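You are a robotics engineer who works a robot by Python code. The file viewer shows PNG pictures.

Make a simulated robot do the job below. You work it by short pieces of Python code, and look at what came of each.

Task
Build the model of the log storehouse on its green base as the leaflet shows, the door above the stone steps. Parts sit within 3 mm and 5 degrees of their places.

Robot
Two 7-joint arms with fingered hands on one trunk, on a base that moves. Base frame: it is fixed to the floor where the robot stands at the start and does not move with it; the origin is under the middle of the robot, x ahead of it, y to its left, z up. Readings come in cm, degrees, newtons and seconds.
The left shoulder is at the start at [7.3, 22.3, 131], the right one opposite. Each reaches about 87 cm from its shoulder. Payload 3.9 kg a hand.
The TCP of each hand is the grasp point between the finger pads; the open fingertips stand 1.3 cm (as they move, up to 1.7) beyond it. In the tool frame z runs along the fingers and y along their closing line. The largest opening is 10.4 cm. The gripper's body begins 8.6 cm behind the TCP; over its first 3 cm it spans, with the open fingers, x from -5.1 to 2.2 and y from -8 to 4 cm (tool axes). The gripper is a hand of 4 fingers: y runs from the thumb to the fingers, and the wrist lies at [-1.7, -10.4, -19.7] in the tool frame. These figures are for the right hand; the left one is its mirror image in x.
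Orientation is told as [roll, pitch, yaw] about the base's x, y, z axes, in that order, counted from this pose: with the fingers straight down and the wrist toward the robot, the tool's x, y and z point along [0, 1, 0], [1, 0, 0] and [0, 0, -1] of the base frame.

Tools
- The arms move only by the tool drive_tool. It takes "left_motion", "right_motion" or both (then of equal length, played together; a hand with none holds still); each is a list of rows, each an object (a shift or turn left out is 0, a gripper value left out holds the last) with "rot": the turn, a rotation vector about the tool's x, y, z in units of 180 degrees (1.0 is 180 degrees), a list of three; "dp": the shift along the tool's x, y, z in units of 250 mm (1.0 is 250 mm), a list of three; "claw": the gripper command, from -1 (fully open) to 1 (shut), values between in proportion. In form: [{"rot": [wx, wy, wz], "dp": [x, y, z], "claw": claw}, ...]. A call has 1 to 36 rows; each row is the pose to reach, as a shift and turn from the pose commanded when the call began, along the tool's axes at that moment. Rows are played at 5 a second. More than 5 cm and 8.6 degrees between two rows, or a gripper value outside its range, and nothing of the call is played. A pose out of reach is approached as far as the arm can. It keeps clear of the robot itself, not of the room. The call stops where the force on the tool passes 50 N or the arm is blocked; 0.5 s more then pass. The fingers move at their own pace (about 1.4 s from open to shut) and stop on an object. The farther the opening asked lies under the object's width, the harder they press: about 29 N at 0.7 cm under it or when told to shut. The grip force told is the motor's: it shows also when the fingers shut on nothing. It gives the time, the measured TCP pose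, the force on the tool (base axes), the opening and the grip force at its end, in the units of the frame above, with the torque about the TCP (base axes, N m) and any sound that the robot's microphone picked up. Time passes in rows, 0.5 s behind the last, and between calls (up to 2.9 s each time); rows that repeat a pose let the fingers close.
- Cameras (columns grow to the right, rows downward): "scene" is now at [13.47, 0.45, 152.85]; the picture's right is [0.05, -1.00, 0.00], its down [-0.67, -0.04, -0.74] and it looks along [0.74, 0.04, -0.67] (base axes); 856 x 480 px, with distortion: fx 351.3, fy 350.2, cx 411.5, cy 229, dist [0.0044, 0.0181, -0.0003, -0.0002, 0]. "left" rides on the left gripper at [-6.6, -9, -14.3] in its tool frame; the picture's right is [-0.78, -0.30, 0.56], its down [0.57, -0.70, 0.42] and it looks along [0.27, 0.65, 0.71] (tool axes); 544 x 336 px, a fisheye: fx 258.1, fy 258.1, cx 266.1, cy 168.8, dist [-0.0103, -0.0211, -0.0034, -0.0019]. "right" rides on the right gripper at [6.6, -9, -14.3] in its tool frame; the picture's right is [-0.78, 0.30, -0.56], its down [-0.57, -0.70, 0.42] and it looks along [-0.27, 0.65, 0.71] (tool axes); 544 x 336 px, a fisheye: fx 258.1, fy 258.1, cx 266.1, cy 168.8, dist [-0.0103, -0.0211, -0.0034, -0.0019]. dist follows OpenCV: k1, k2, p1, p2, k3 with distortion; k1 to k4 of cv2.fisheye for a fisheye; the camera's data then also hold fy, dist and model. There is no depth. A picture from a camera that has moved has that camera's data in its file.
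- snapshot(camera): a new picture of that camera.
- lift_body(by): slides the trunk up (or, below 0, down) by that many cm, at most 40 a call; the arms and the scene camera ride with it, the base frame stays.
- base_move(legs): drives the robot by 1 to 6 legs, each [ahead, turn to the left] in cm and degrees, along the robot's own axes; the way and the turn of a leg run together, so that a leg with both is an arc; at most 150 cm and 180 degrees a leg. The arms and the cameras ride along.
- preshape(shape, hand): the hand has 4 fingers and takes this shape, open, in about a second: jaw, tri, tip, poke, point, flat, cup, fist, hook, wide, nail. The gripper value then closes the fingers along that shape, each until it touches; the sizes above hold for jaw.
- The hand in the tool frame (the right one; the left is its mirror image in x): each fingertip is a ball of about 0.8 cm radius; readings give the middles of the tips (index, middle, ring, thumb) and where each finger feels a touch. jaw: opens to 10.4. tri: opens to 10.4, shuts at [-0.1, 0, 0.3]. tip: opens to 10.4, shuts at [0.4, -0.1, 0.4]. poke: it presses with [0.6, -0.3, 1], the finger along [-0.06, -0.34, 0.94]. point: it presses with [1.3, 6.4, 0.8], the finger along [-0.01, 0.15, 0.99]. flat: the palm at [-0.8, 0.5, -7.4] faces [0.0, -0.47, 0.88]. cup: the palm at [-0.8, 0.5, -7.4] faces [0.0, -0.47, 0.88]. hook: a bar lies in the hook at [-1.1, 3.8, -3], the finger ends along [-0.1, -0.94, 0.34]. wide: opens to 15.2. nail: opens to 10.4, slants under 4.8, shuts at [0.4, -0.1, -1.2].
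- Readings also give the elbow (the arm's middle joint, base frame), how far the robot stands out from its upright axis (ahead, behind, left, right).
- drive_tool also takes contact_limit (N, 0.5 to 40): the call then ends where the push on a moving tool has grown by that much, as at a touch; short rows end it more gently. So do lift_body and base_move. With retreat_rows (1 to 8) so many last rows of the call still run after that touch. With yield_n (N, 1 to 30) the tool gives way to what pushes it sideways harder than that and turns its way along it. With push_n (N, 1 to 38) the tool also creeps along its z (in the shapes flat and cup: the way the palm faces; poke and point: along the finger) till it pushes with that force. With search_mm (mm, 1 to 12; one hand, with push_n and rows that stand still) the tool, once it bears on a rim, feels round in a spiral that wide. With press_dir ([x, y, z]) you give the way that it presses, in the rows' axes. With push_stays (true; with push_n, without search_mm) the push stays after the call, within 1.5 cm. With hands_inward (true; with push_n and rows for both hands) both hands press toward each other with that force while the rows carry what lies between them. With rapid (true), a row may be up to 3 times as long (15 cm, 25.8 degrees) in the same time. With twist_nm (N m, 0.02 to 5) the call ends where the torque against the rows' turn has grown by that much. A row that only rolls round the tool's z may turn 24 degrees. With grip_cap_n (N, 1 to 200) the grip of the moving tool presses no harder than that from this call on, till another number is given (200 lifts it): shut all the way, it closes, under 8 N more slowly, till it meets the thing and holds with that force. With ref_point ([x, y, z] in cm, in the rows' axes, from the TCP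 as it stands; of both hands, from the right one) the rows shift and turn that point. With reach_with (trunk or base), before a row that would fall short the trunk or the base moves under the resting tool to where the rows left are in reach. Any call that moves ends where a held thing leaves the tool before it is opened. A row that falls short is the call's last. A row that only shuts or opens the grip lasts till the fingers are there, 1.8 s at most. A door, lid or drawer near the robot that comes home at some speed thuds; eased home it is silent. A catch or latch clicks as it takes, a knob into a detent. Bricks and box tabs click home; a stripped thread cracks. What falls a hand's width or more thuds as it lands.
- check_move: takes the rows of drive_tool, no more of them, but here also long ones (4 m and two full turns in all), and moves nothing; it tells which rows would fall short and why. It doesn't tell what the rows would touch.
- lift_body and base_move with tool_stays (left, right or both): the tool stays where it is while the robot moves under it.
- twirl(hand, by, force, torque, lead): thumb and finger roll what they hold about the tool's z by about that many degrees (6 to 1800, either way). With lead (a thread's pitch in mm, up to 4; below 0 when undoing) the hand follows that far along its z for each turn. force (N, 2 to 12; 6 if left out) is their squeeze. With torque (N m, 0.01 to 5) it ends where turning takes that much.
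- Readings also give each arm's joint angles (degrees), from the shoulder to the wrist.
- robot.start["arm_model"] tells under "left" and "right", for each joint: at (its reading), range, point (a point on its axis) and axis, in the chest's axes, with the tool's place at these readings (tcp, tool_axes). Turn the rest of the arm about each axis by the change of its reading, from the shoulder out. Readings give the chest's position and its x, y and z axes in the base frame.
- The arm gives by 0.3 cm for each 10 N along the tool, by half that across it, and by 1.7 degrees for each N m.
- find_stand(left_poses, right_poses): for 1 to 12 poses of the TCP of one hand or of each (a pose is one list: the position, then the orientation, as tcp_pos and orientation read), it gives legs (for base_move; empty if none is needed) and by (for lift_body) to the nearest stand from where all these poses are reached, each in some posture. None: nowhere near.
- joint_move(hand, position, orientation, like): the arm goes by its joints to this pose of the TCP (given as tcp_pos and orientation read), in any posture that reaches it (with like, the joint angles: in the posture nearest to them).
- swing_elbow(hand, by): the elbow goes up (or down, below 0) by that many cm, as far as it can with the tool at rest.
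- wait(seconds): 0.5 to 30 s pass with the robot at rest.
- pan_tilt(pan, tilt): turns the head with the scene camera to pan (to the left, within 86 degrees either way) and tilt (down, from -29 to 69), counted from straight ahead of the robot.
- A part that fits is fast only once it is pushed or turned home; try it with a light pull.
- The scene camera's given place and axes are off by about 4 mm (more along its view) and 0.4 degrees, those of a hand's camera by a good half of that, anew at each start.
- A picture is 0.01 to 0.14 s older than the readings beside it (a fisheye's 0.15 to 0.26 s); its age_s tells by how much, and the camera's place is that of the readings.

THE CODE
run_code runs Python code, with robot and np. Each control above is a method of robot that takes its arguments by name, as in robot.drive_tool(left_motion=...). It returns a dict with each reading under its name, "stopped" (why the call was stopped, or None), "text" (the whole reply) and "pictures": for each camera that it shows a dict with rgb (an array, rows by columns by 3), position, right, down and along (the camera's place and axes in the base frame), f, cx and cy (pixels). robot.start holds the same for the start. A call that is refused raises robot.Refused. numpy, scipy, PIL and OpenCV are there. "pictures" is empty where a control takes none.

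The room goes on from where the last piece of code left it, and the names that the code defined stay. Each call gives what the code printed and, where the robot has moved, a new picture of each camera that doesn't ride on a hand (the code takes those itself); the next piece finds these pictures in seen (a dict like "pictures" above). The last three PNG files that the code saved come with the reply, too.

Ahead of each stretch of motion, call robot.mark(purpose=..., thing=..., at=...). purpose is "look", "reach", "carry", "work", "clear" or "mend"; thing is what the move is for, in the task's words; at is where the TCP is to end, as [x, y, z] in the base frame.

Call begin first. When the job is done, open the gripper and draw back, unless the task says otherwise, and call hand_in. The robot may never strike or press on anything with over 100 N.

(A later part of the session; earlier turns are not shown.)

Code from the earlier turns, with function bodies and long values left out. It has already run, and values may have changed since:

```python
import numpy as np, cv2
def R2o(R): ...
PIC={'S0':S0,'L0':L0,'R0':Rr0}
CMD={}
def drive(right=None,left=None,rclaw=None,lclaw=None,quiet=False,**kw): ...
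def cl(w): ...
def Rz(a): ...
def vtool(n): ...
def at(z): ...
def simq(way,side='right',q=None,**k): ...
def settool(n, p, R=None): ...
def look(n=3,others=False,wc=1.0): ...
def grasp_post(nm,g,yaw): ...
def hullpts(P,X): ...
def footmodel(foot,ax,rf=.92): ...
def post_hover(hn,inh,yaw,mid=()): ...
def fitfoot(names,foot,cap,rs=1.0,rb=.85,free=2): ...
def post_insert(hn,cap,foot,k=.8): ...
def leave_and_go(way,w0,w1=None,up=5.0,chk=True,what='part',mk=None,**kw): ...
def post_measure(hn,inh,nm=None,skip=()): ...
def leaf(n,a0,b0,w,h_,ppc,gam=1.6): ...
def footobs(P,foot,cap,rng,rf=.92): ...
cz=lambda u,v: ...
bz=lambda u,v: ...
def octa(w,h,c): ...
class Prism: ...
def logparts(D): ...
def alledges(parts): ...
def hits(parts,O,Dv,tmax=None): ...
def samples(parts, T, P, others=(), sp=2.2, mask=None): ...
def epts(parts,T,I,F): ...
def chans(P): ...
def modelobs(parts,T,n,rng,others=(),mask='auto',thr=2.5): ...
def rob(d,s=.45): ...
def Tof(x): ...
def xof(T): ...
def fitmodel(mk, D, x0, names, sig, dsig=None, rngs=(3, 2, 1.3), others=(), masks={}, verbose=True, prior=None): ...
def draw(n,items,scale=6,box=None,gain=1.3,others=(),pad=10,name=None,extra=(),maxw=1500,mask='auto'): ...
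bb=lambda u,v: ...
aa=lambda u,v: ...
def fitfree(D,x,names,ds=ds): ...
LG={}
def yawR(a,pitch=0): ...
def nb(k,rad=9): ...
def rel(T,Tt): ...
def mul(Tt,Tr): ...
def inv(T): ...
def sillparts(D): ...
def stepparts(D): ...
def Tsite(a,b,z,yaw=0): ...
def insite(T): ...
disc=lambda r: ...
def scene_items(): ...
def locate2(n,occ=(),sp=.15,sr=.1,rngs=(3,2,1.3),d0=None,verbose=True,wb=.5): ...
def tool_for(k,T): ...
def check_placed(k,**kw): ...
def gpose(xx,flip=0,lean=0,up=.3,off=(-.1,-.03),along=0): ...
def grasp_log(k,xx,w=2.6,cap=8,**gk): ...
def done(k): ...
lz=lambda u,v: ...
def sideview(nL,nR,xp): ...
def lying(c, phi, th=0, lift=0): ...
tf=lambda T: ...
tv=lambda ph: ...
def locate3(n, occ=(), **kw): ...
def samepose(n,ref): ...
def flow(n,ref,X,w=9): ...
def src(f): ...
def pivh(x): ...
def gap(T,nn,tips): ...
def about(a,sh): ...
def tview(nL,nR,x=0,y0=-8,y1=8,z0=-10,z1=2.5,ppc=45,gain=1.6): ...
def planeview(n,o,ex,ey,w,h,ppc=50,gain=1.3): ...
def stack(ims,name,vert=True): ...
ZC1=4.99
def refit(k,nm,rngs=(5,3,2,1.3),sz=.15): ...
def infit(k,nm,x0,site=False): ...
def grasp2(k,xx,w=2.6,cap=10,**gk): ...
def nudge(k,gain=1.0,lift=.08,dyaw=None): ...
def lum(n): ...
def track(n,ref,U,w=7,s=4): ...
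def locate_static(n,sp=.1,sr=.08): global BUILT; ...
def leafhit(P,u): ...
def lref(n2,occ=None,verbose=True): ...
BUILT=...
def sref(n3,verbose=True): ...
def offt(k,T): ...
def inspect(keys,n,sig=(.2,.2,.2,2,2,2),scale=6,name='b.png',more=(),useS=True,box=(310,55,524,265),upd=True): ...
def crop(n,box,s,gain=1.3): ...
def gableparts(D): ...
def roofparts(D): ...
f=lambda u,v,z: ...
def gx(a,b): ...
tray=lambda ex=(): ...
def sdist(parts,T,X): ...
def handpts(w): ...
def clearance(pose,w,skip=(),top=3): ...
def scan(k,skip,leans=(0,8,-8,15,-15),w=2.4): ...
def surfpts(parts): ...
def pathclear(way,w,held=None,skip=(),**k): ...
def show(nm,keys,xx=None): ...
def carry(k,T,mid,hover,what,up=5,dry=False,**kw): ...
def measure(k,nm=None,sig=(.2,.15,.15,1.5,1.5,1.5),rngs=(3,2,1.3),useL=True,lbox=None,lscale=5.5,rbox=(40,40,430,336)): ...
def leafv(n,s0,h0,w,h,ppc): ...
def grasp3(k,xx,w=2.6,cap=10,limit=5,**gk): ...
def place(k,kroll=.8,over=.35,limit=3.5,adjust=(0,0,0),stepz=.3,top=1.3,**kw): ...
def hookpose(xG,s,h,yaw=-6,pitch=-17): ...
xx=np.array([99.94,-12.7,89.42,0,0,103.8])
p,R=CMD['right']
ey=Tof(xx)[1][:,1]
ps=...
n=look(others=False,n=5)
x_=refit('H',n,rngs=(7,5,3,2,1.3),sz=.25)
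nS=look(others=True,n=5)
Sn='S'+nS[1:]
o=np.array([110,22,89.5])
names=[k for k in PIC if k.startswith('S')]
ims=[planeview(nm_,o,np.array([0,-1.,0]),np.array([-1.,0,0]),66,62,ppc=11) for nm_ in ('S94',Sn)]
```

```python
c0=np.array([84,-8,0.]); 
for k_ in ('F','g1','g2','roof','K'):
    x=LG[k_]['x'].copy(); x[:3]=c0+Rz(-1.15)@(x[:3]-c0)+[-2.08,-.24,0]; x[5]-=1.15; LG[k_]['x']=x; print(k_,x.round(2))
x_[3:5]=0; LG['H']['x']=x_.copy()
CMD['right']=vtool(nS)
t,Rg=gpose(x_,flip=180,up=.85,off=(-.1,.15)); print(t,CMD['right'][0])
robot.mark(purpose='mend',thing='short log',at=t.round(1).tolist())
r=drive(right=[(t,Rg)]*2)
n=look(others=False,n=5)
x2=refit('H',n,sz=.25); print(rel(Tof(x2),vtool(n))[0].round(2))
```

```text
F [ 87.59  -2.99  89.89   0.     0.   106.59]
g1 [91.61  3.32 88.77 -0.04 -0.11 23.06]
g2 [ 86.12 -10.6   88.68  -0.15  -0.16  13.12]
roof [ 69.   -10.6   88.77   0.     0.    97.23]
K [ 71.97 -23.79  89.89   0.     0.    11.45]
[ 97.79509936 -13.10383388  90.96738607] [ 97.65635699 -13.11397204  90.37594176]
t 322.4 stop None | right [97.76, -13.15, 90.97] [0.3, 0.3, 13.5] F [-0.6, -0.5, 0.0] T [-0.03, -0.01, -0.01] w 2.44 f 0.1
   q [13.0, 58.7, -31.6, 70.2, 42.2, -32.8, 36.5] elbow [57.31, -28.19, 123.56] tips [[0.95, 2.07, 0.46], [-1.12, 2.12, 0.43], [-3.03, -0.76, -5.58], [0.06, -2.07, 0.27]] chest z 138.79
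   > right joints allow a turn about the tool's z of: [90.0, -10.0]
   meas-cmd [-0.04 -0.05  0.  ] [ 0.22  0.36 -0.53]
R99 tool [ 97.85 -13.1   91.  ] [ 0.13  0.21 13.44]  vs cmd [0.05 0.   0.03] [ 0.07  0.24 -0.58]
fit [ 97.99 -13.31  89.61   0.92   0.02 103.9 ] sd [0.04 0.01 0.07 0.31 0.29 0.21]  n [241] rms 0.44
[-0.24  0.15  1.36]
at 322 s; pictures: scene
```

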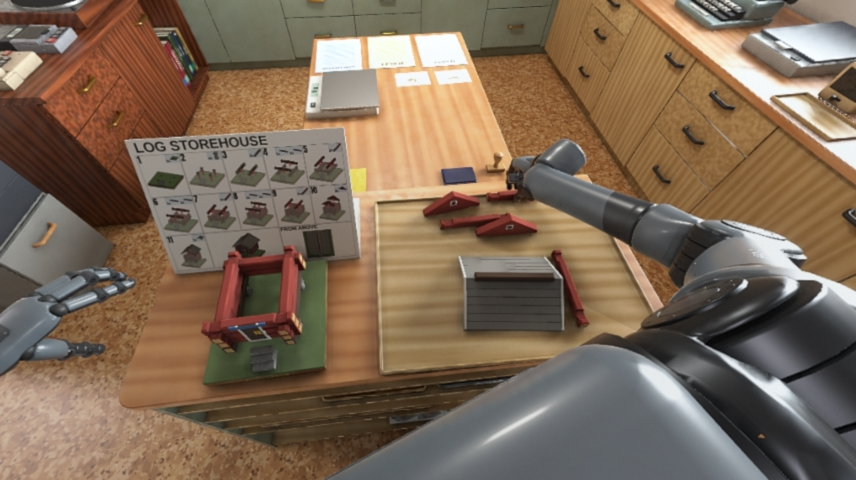

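```python
p,R=vtool(n); CMD['right']=(p,R)
fb=np.array([0,1.6,.42]); R2=yawR(13.9,-6); p2=p+R@fb-R2@fb+[0,0,-.06]
print((p2+R2@[0,-1.6,.3]-x2[:3])[2],(p2+R2@fb-x2[:3])[2])
r=drive(right=[(p2,R2)]*4,rclaw=[cl(2.45),1,1,1],grip_cap_n=5,contact_limit=3)
n=look(others=False,n=5); infit('H',n,x2)
```

```text
0.6614585236314667 0.876606978643764
t 324.5 stop None | right [97.73, -13.02, 90.64] [0.0, -6.2, 14.4] F [-0.4, 0.4, 0.0] T [0.03, -0.01, 0.0] w 1.59 f 5.3
   q [7.9, 56.2, -27.7, 71.3, 30.3, -26.4, 42.6] elbow [55.36, -28.85, 122.21] tips [[0.75, 1.46, 0.44], [-1.12, 1.5, 0.43], [-3.07, -0.7, -6.06], [0.02, -1.48, 0.36]] chest z 138.79
   > left_mean force: [0.01, 0.17, -0.1]
   > right_mean force: [0.23, -0.18, 0.45]
   > right_touch: [[0.81, 0.91, 0.28], [-1.13, 0.79, 0.33], -, [-0.03, -1.02, 0.23]]
   > right joints allow a turn about the tool's z of: [110.0, -10.0]
   meas-cmd [-0.03  0.12 -0.1 ] [ 0.05 -0.19  0.5 ]
R100 tool [ 97.79 -13.13  90.69] [-0.11 -6.27 14.34]  vs cmd [ 0.02  0.01 -0.05] [-0.04 -0.29  0.42]
spread [0.   0.   0.   0.   0.02 0.02]
fit [ 97.98 -13.19  89.66   1.65   0.56 103.14] sd [0.03 0.01 0.04 0.37 0.29 0.23]  n [254] rms 0.39
in hand [-0.14  0.08  1.05] [-172.1   -0.6    1.1]
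at 324 s; pictures: scene, a.png
```

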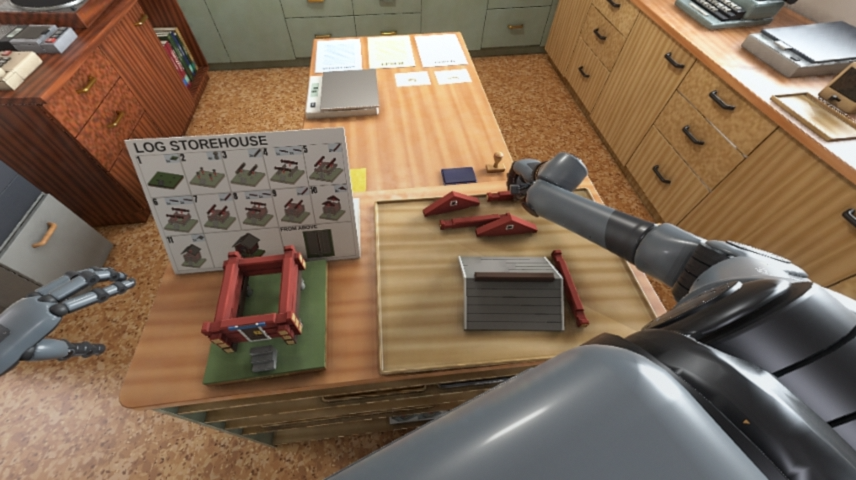

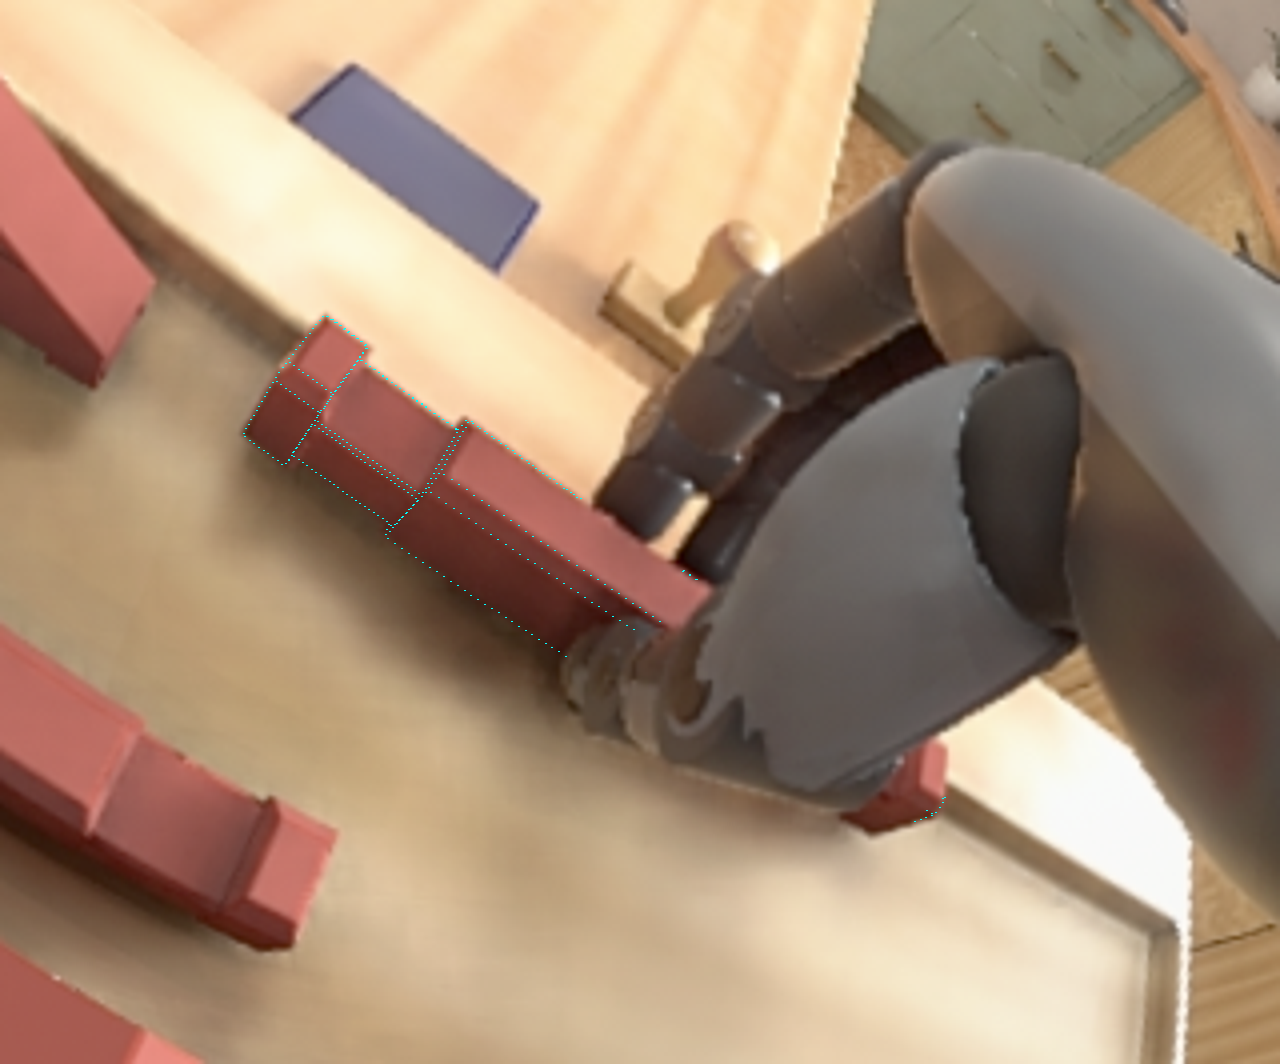

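```python
p,R=CMD['right']; ey=Tof(x2)[1][:,1]; ey[2]=0
print(clearance((p+ey*2.7-[0,0,.7],yawR(14)),2.5,skip=('H',)))
robot.mark(purpose='work',thing='short log',at=(p+ey*2.7).round(1).tolist())
ps=[(p+ey*d+[0,0,z],R) for d,z in ((.4,.1),(1.3,.15),(2.2,.1),(2.7,.03),(2.7,.03))]
r=drive(right=ps,contact_limit=2.5)
n=look(others=True,n=5); xp=xof(mul(vtool(n),LG['H']['inh'])); infit('H',n,xp)
sref('S'+n[1:],verbose=False)
G=LG['roof']; xb,_=fitmodel(G['mk'],G['D'],G['x'],['S'+n[1:]],[1,1,.01,.01,.01,3],rngs=(5,3,2,1.3),verbose=False); print(xb.round(2),G['x'].round(2))
```

```text
[(2.6, 'F', 'thumb'), (3.29, 'g2', 'thumb'), (8.31, 'g1', 'index')]
t 326.2 stop None | right [95.13, -13.66, 90.94] [0.0, -6.2, 14.4] F [1.1, 0.2, -0.7] T [-0.02, 0.03, 0.0] w 1.49 f 4.7
   q [1.4, 57.8, -25.0, 78.2, 25.5, -27.1, 47.5] elbow [53.6, -30.96, 122.58] tips [[0.75, 1.46, 0.44], [-1.12, 1.5, 0.43], [-2.98, -0.57, -6.3], [0.02, -1.48, 0.36]] chest z 138.85
   > right_touch: [[0.79, 0.92, 0.3], [-1.06, 0.81, 0.25], -, [0.04, -1.01, 0.4]]
   > right joints allow a turn about the tool's z of: [120.0, -20.0]
   meas-cmd [-0.01  0.08  0.22] [0.09 0.1  0.08]
R101 tool [ 95.05 -13.75  90.83] [-0.05 -6.27 14.31]  vs cmd [-0.08 -0.01  0.11] [ 0.06  0.02 -0.02]
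spread [0.   0.   0.   0.01 0.04 0.04]
fit [ 95.34 -13.79  89.76   0.33   0.78 103.12] sd [0.03 0.01 0.04 0.37 0.29 0.24]  n [257] rms 0.4
in hand [-0.13  0.08  1.09] [-173.4   -0.9    1.1]
[ 69.07 -10.98  88.77   0.    -0.    97.38] [ 69.   -10.6   88.77   0.     0.    97.23]
at 326 s; pictures: scene, a.png
```

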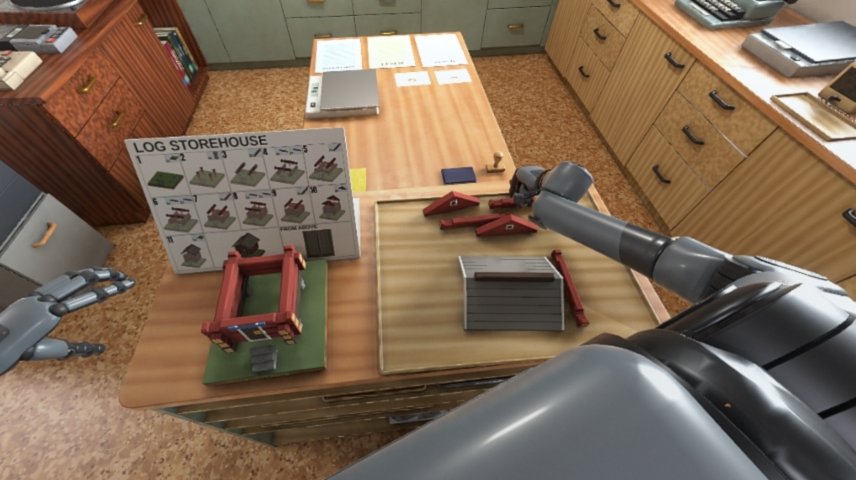

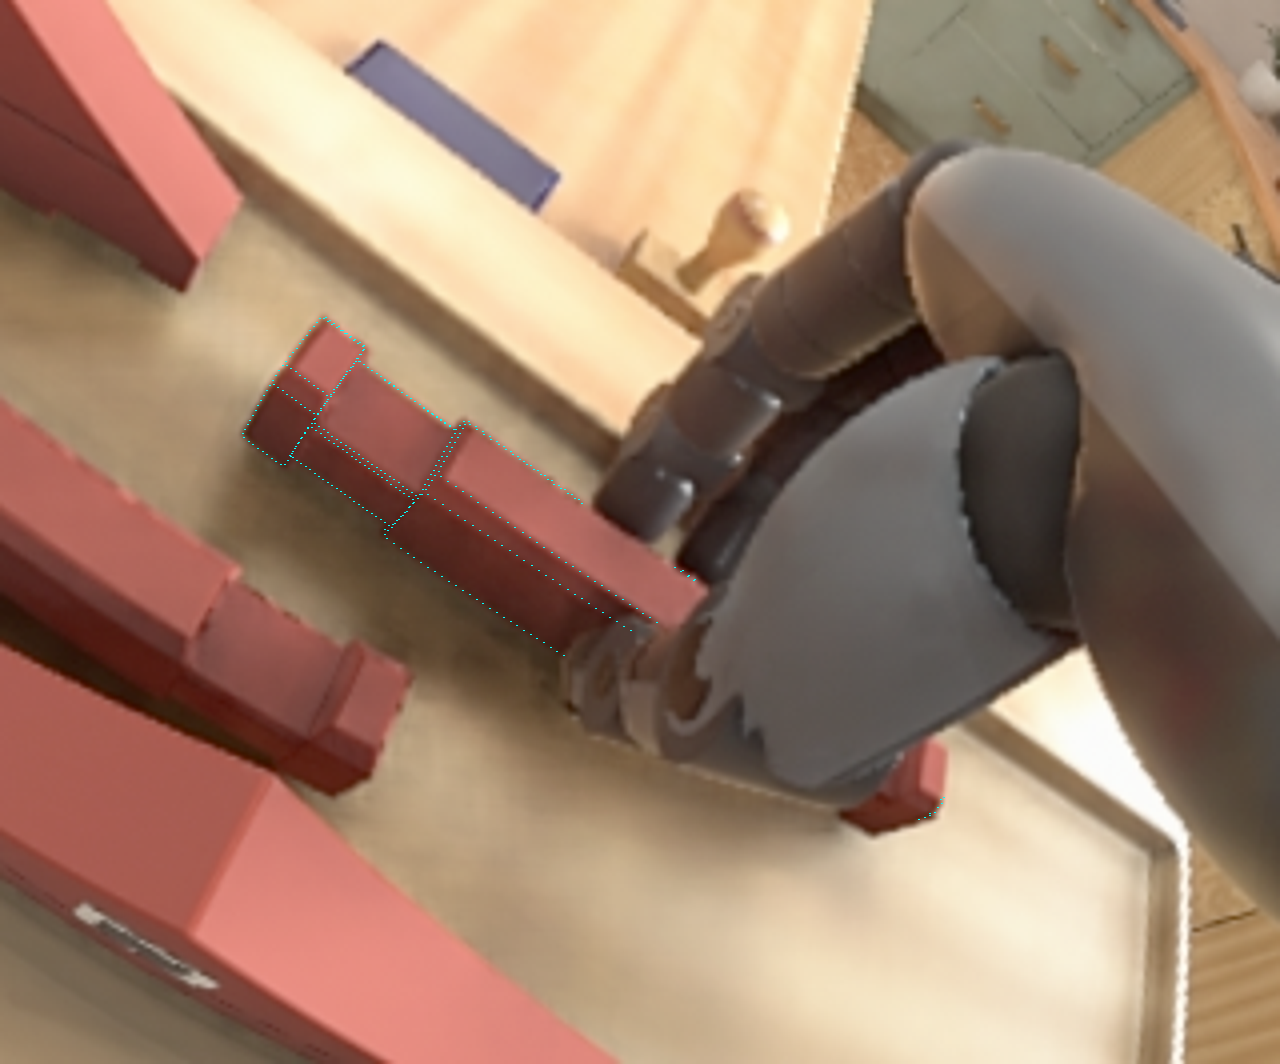

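```python
xx=xof(mul(vtool(n),LG['H']['inh'])); xx[3:5]=0; xx[2]=89.66; xx[5]=103.5; LG['H']['x']=xx.copy()
p,R=CMD['right']; t,Rg=gpose(xx,flip=180,up=.03,off=(-.1,.15)); print(t-p)
robot.mark(purpose='reach',thing='short log',at=t.round(1).tolist())
Rm=yawR(13.9,-3)
r=drive(right=[(p,R),((p+t)/2,Rm),(t,Rg),(t,Rg),(t,Rg),(t,Rg),(t,Rg)],rclaw=[cl(2.55)]*4+[1,1,1],grip_cap_n=10,contact_limit=6)
n=look(others=False,n=5); infit('H',n,xx)
Tt=Tsite(7,0.06,ZC1+4.8,90); pt,Rt=tool_for('H',Tt); print(pt,R2o(Rt))
for k_ in ('I','M'): print(k_,insite(LG[k_]['target']).round(2),insite(BUILT[k_][1]).round(2))
for k_ in ('B','G'): print(k_,insite(BUILT[k_][1]).round(2))
```

```text
[ 0.05843287 -0.0133546  -0.78990798]
t 329.8 stop None | right [95.14, -13.78, 89.95] [0.1, 0.0, 13.2] F [-0.2, 0.4, 0.3] T [-0.02, 0.0, 0.01] w 1.34 f 9.7
   q [7.1, 59.8, -30.2, 75.6, 36.8, -31.6, 42.3] elbow [55.44, -30.03, 123.72] tips [[0.75, 1.46, 0.44], [-1.12, 1.5, 0.43], [-2.98, -0.6, -6.19], [0.02, -1.45, 0.34]] chest z 138.86
   > left_mean force: [0.0, -0.19, 0.18]
   > right_mean force: [-0.04, 0.21, -0.1]
   > right_touch: [[0.82, 1.01, 0.37], [-1.13, 0.96, 0.38], -, [-0.01, -0.77, 0.28]]
   > right joints allow a turn about the tool's z of: [110.0, -10.0]
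   meas-cmd [-0.03 -0.05 -0.09] [ 0.1   0.02 -0.3 ]
R102 tool [ 95.15 -13.72  90.01] [ 0.07 -0.07 13.38]  vs cmd [-0.02  0.01 -0.03] [ 0.09 -0.05 -0.12]
spread [0.   0.   0.   0.03 0.01 0.01]
fit [ 95.43 -13.74  89.7    2.61   0.45 102.44] sd [0.02 0.01 0.04 0.35 0.27 0.21]  n [254] rms 0.41
in hand [-0.06  0.27  0.3 ] [-177.3   -0.5    0.9]
[ 64.21897011  40.37466781 100.46219272] [ 0.48062033 -2.68379854 16.44044755]
I [ 7.    0.    4.99  0.    0.   90.  ] [ 6.91  0.05  5.06 -0.82  0.7  89.02]
M [ 7.    0.02  7.39  0.    0.   90.  ] [ 6.94  0.13  7.45  0.67  0.69 88.61]
B [-0.08 -5.38  8.63 -0.38  0.02  0.64]
G [  0.06   5.57   8.6   -0.09  -0.31 179.99]
at 330 s; pictures: scene, a.png
```

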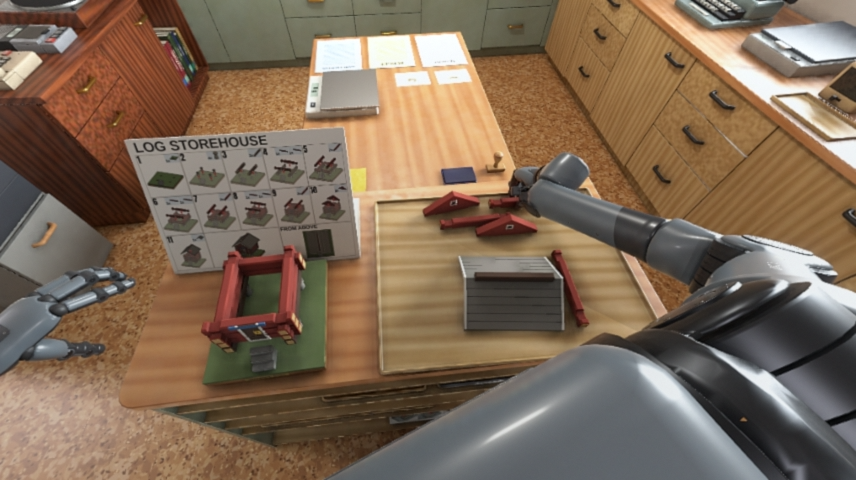

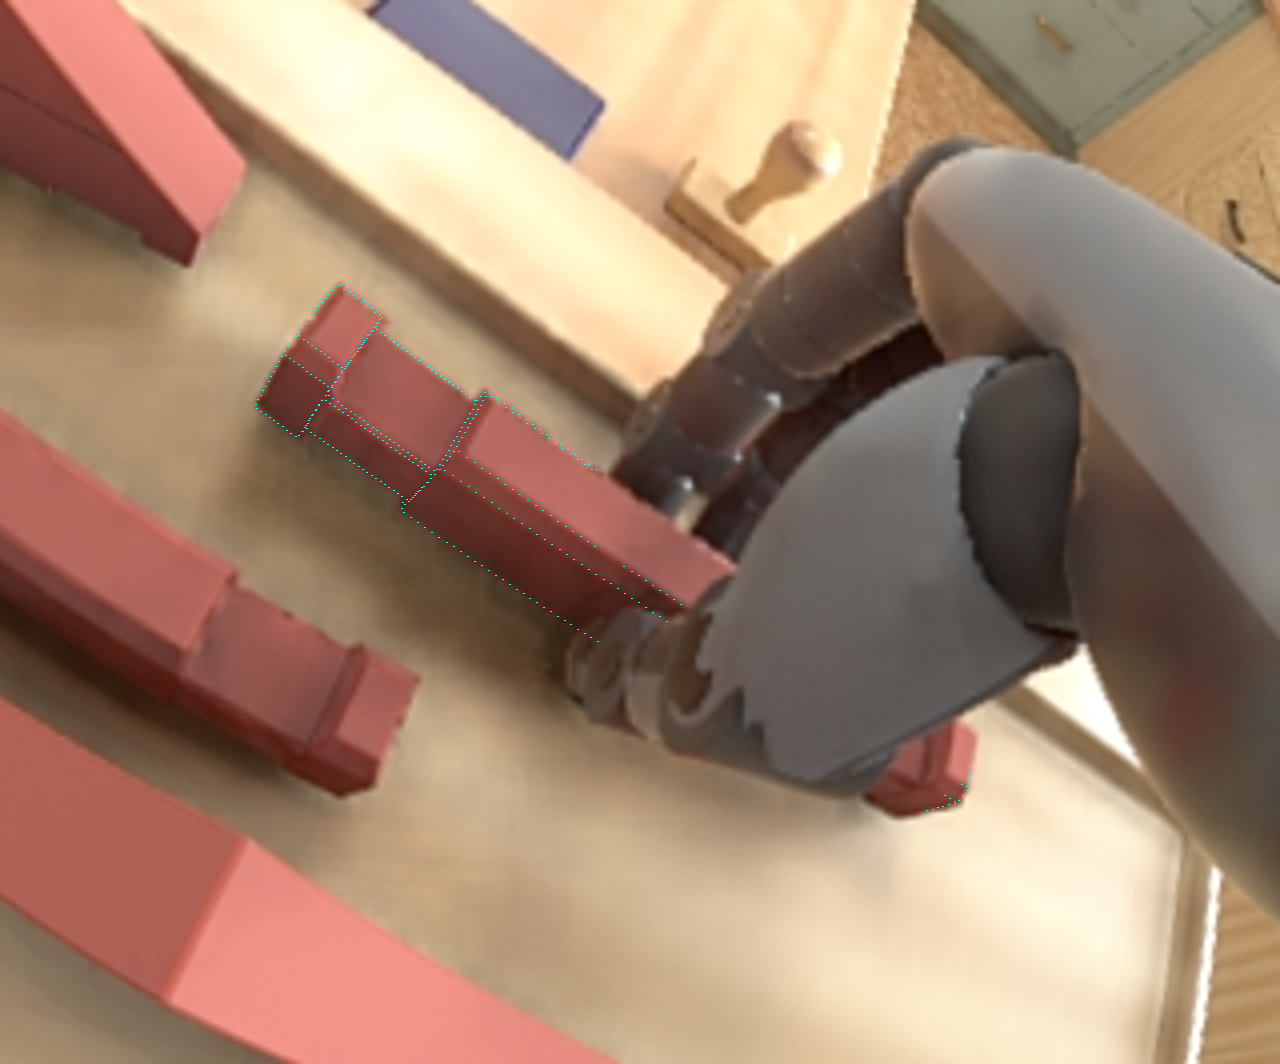

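```python
Tt=Tsite(7,0.07,ZC1+4.8,89.7)
mid=[(np.array([88,-3,101.5]),yawR(14)),(np.array([68,30,106]),yawR(16))]
w_=carry('H',Tt,mid,1.9,'short log',up=6.5,dry=True,step=4.4)
```

```text
clear [(1.0, 'B', 'held', '49/50'), (1.0, 'G', 'held', '49/50'), (1.9, 'M', 'held', '49/50'), (2.6, 'g1', 'held', '0/50'), (2.9, 'F', 'thumb', '0/50')]
21 rows
at 330 s; pictures: scene
```

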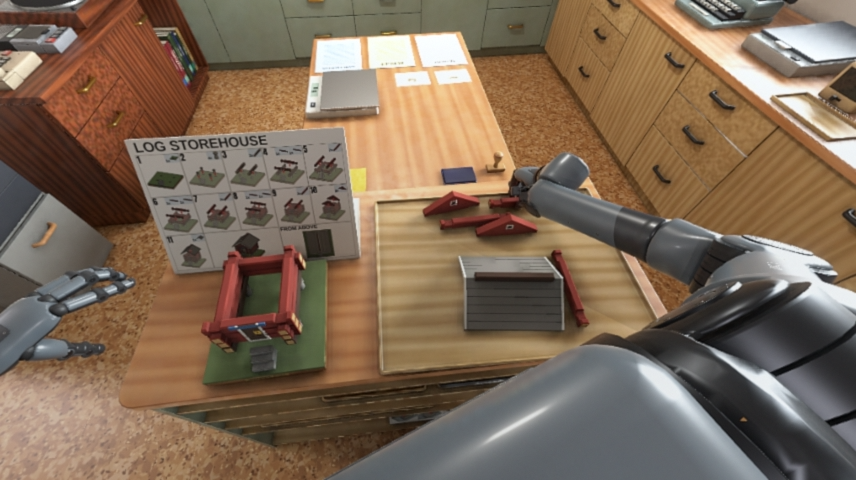

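```python
r=carry('H',Tt,mid,1.9,'short log',up=6.5,step=4.4)
n=measure('H')
```

```text
clear [(1.0, 'B', 'held', '49/50'), (1.0, 'G', 'held', '49/50'), (1.9, 'M', 'held', '49/50'), (2.6, 'g1', 'held', '0/50'), (2.9, 'F', 'thumb', '0/50')]
t 334.1 stop None | right [64.25, 40.35, 102.36] [0.8, -2.7, 15.9] F [0.4, -0.7, -0.5] T [-0.02, 0.02, -0.02] w 1.26 f 10.5
   q [44.6, 7.5, -63.4, 80.3, 3.1, -88.9, 88.0] elbow [55.21, 0.73, 119.31] tips [[0.75, 1.46, 0.44], [-1.12, 1.5, 0.43], [-2.91, -0.42, -6.41], [-0.09, -1.52, 0.26]] chest z 138.75
   > left_mean force: [-0.28, -0.04, 0.38]
   > right_mean force: [0.03, -0.26, -0.31]
   > right_touch: [[0.84, 1.02, 0.44], [-1.07, 0.98, 0.42], -, [-0.04, -0.83, 0.37]]
   > right joints allow a turn about the tool's z of: [40.0, -150.0]
   meas-cmd [ 0.03 -0.04 -0.  ] [ 0.31  0.07 -0.23]
R103 tool [ 64.23  40.52 102.35] [ 0.76 -2.63 16.  ]  vs cmd [ 0.01  0.13 -0.01] [ 0.25  0.13 -0.12]
coarse [-0. -0. -0.] R103 loc shift [ 0.04  0.04 -0.09] rot [-0.14 -0.03 -0.13] sd [0.03 0.02 0.02] n 21 728 rms 0.34
fit [ 64.5   40.41 102.1   -0.26  -1.42 105.97] sd [0.01 0.01 0.02 0.36 0.15 0.14]  n [243, 165] rms 0.46
in hand [-0.04  0.23  0.2 ] | off (a,b,z,ang) [ 0.    0.    1.93 -0.26 -1.42  0.77] | right cam only [-0.   -0.    1.92 -0.1  -1.28  0.59]
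at 334 s; pictures: scene, a.png, b.png
```

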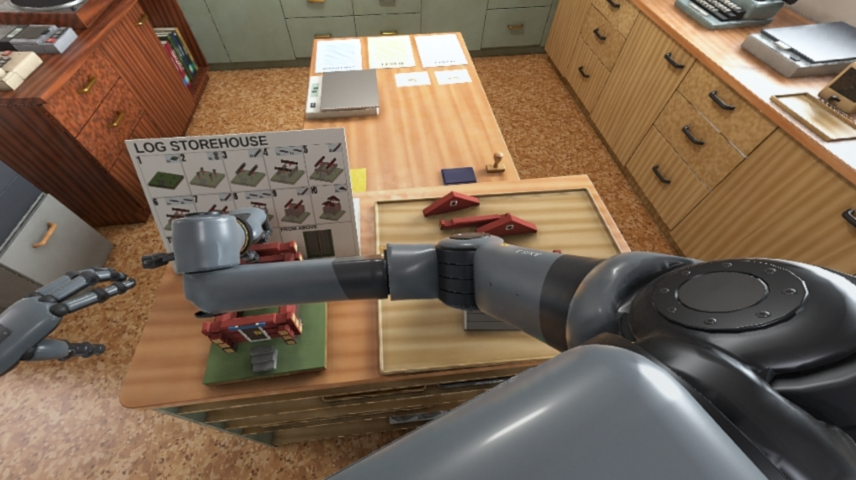

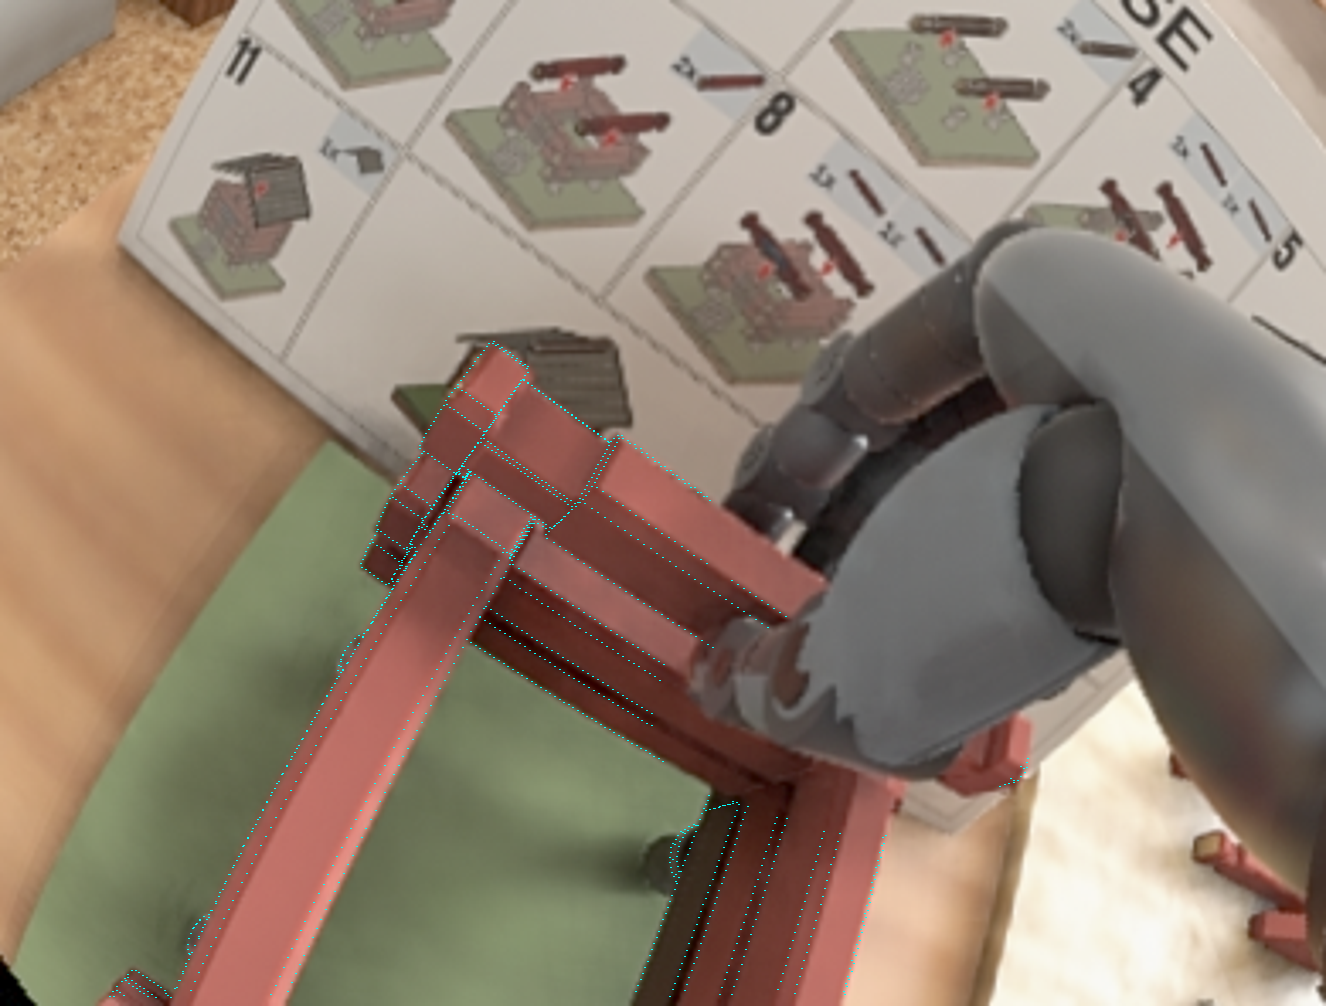

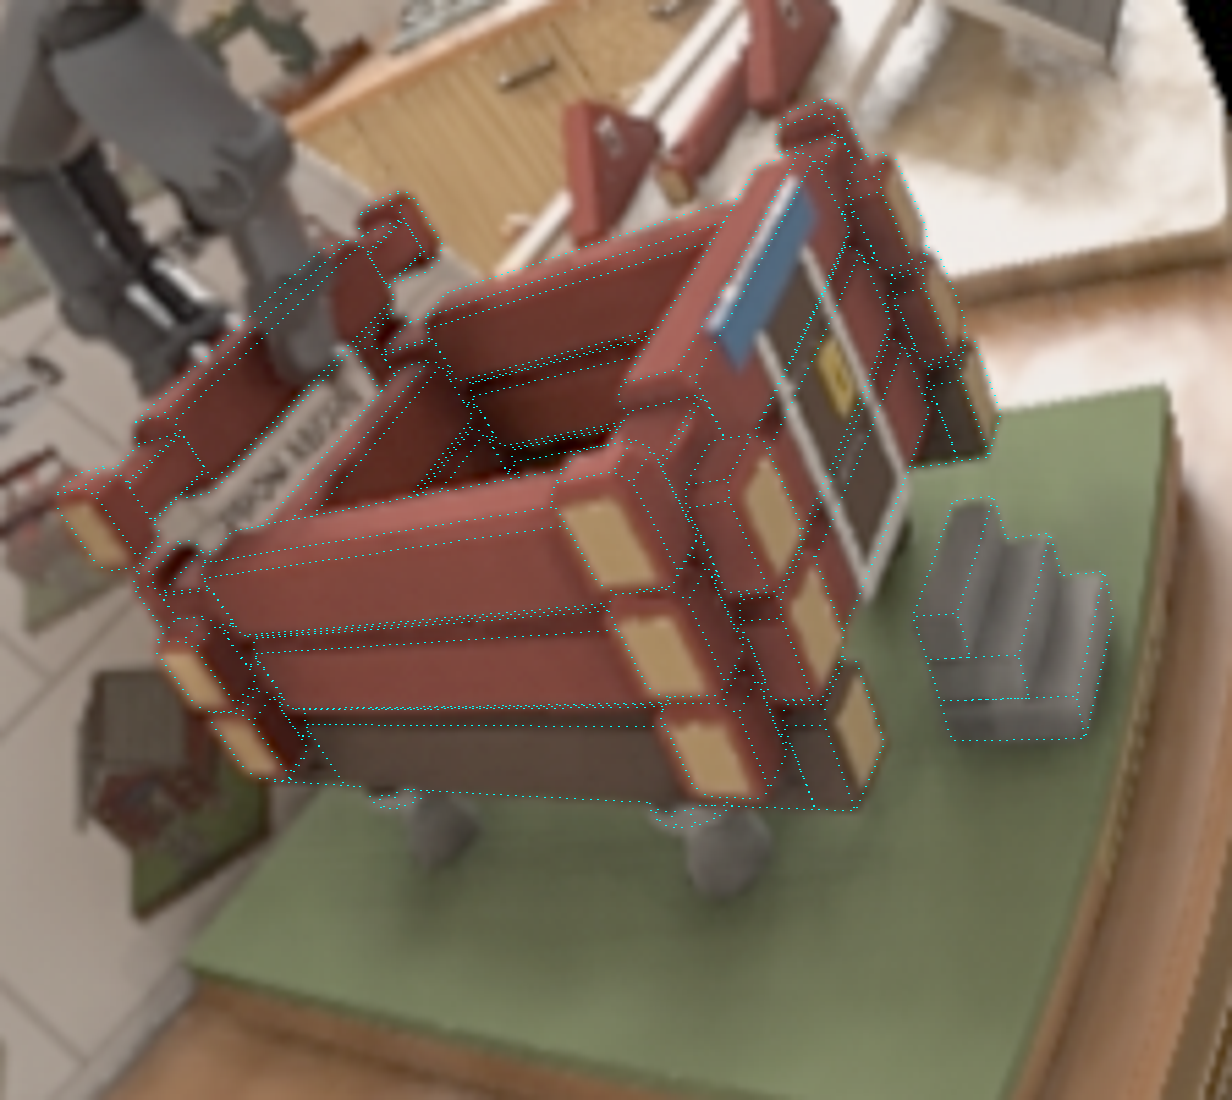

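```python
r=place('H')
n=check_placed('H')
```

```text
t 336.4 stop stopped in row 9 (right hand): the force on the tool changed by as much as was asked; the commanded pose now lies on the row's line, as far along as the tool got | right [64.2, 40.42, 100.41] [-1.0, -2.4, 15.5] F [0.5, 0.3, 1.1] T [0.01, -0.01, 0.02] w 1.26 f 10.3
   q [44.7, 5.7, -64.5, 76.0, 2.9, -87.8, 88.4] elbow [54.87, 1.0, 119.1] tips [[0.75, 1.46, 0.44], [-1.12, 1.5, 0.43], [-2.91, -0.42, -6.41], [-0.09, -1.4, 0.25]] chest z 138.87
   > right_touch: [[0.78, 0.94, 0.36], [-1.12, 0.99, 0.37], -, [-0.15, -0.8, 0.32]]
   > right joints allow a turn about the tool's z of: [40.0, -140.0]
   > stopped in row 9 (right hand): the force on the tool changed by as much as was asked; the commanded pose now lies on the row's line, as far along as the tool got
   meas-cmd [-0.07  0.03  0.4 ] [-0.19 -0.04  0.32]
   (synced)
R104 tool [ 64.22  40.5  100.42] [-1.02 -2.43 15.51]  vs cmd [0.02 0.08 0.01] [-0.01 -0.03  0.01]
coarse [-0. -0. -0.] R104 loc shift [ 0.04  0.05 -0.04] rot [-0.03  0.03 -0.04] sd [0.03 0.02 0.02] n 21 734 rms 0.4
fit [ 64.44  40.47 100.21  -0.44   0.1  105.48] sd [0.01 0.01 0.02 0.38 0.19 0.16]  n [219, 134] rms 0.5
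in hand [-0.07  0.18  0.16] | off (a,b,z,ang) [-0.04  0.08  0.04 -0.44  0.1   0.29] | right cam only [-0.04  0.08  0.03 -0.37 -0.2   0.4 ]
at 336 s; pictures: scene, a.png, b.png
```

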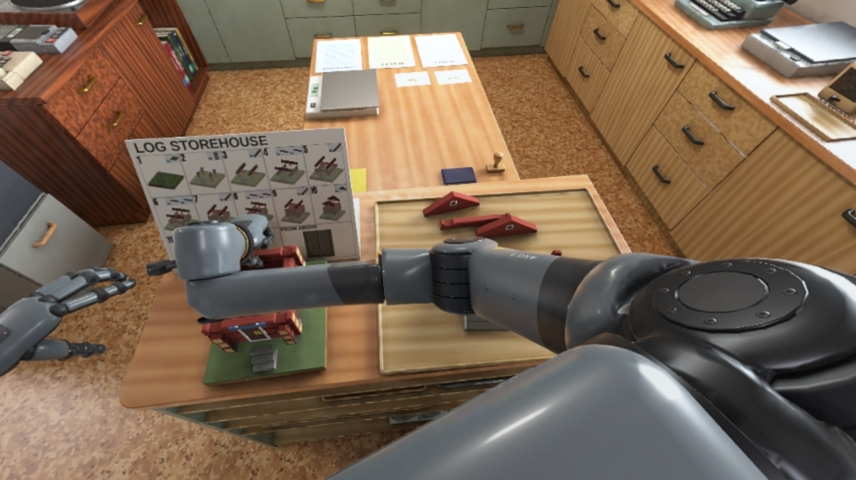

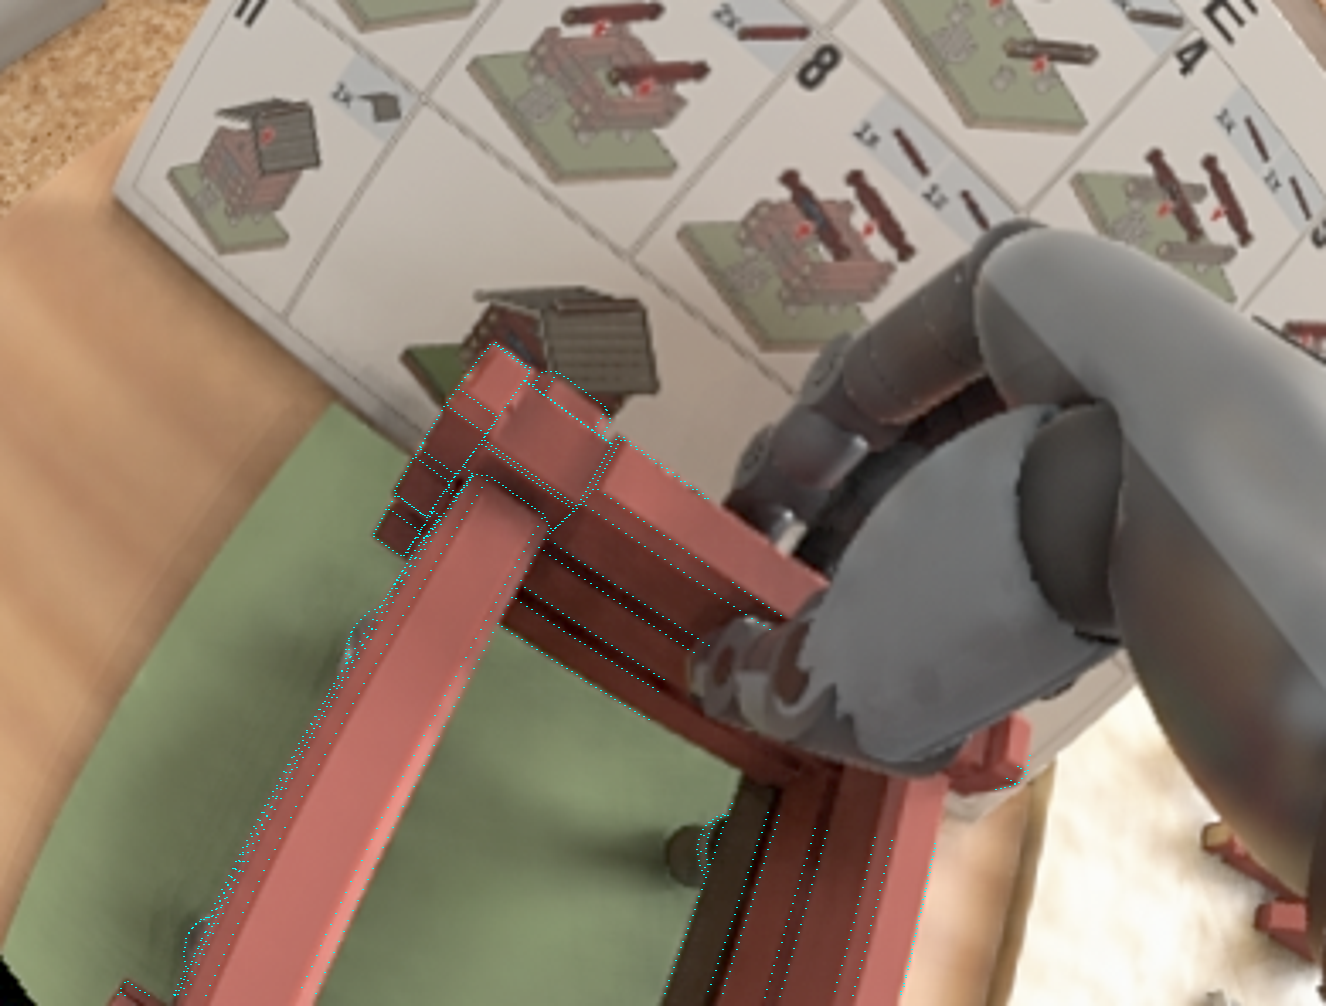

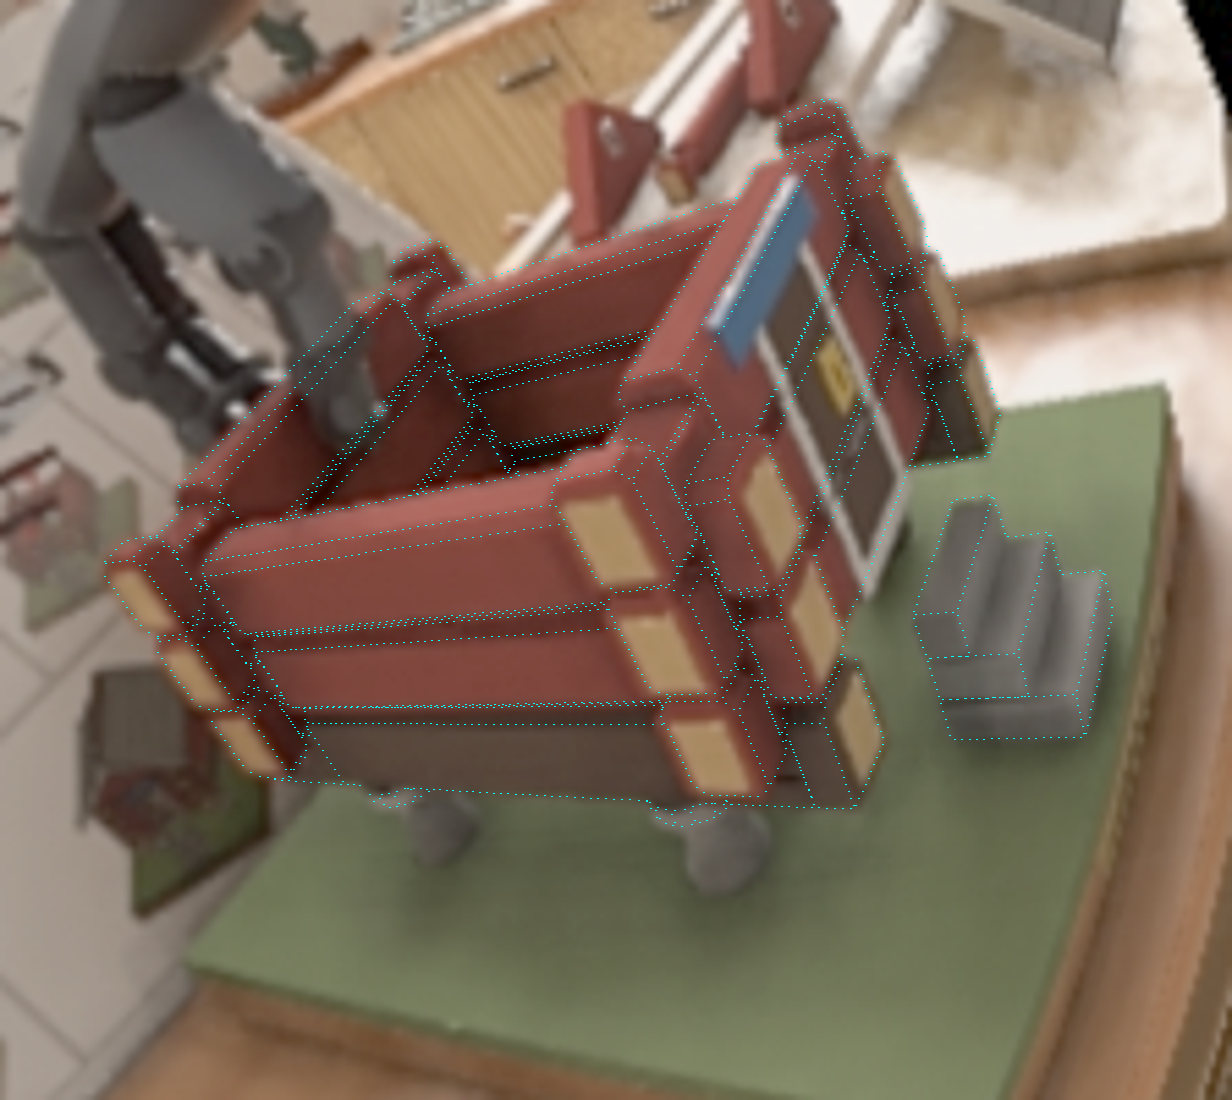

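```python
done('H')
def gableparts(D):
    L,he,H,w,nd,c,hw=D
    box=lambda y0,y1: Prism(np.array([(y1,0),(y1,nd),(y0,nd),(y0,0)]),-w,w)
    return [Prism(np.array([(L,nd),(L,he),(0,H),(-L,he),(-L,nd)]),-w,w),box(-(c-hw),c-hw),box(c+hw,L),box(-L,-(c+hw))]
DG=np.array([7.45,.9,6.0,.9,.48,5.5,1.15])
for k_ in ('g1','g2'): LG[k_]['mk']=gableparts; LG[k_]['D']=DG; LG[k_]['parts']=gableparts(DG)
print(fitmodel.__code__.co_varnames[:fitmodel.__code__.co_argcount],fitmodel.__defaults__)
xg1=np.array([93.46,3.76,88.77,0,0,24.2])
x_,_=fitmodel(gableparts,DG,xg1,['R91'],[.4,.4,.15,.3,.3,2],rngs=(5,3,2,1.3))
draw('R91',[(gableparts(DG),Tof(x_))],9,box=(210,60,350,150),name='a.png',gain=1.6)
x_,_=fitmodel(gableparts,DG,xg1,['R94'],[.4,.4,.15,.3,.3,2],rngs=(8,5,3,2,1.3))
draw('R94',[(gableparts(DG),Tof(x_))],9,box=(0,70,140,200),name='b.png',gain=1.6)
```

```text
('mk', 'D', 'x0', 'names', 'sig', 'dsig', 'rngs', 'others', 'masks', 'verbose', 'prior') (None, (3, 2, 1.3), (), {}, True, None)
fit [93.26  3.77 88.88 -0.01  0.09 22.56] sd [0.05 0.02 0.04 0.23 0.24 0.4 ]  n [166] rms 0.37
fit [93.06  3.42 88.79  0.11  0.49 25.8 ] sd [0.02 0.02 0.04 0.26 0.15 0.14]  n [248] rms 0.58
at 336 s; pictures: a.png, b.png
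```

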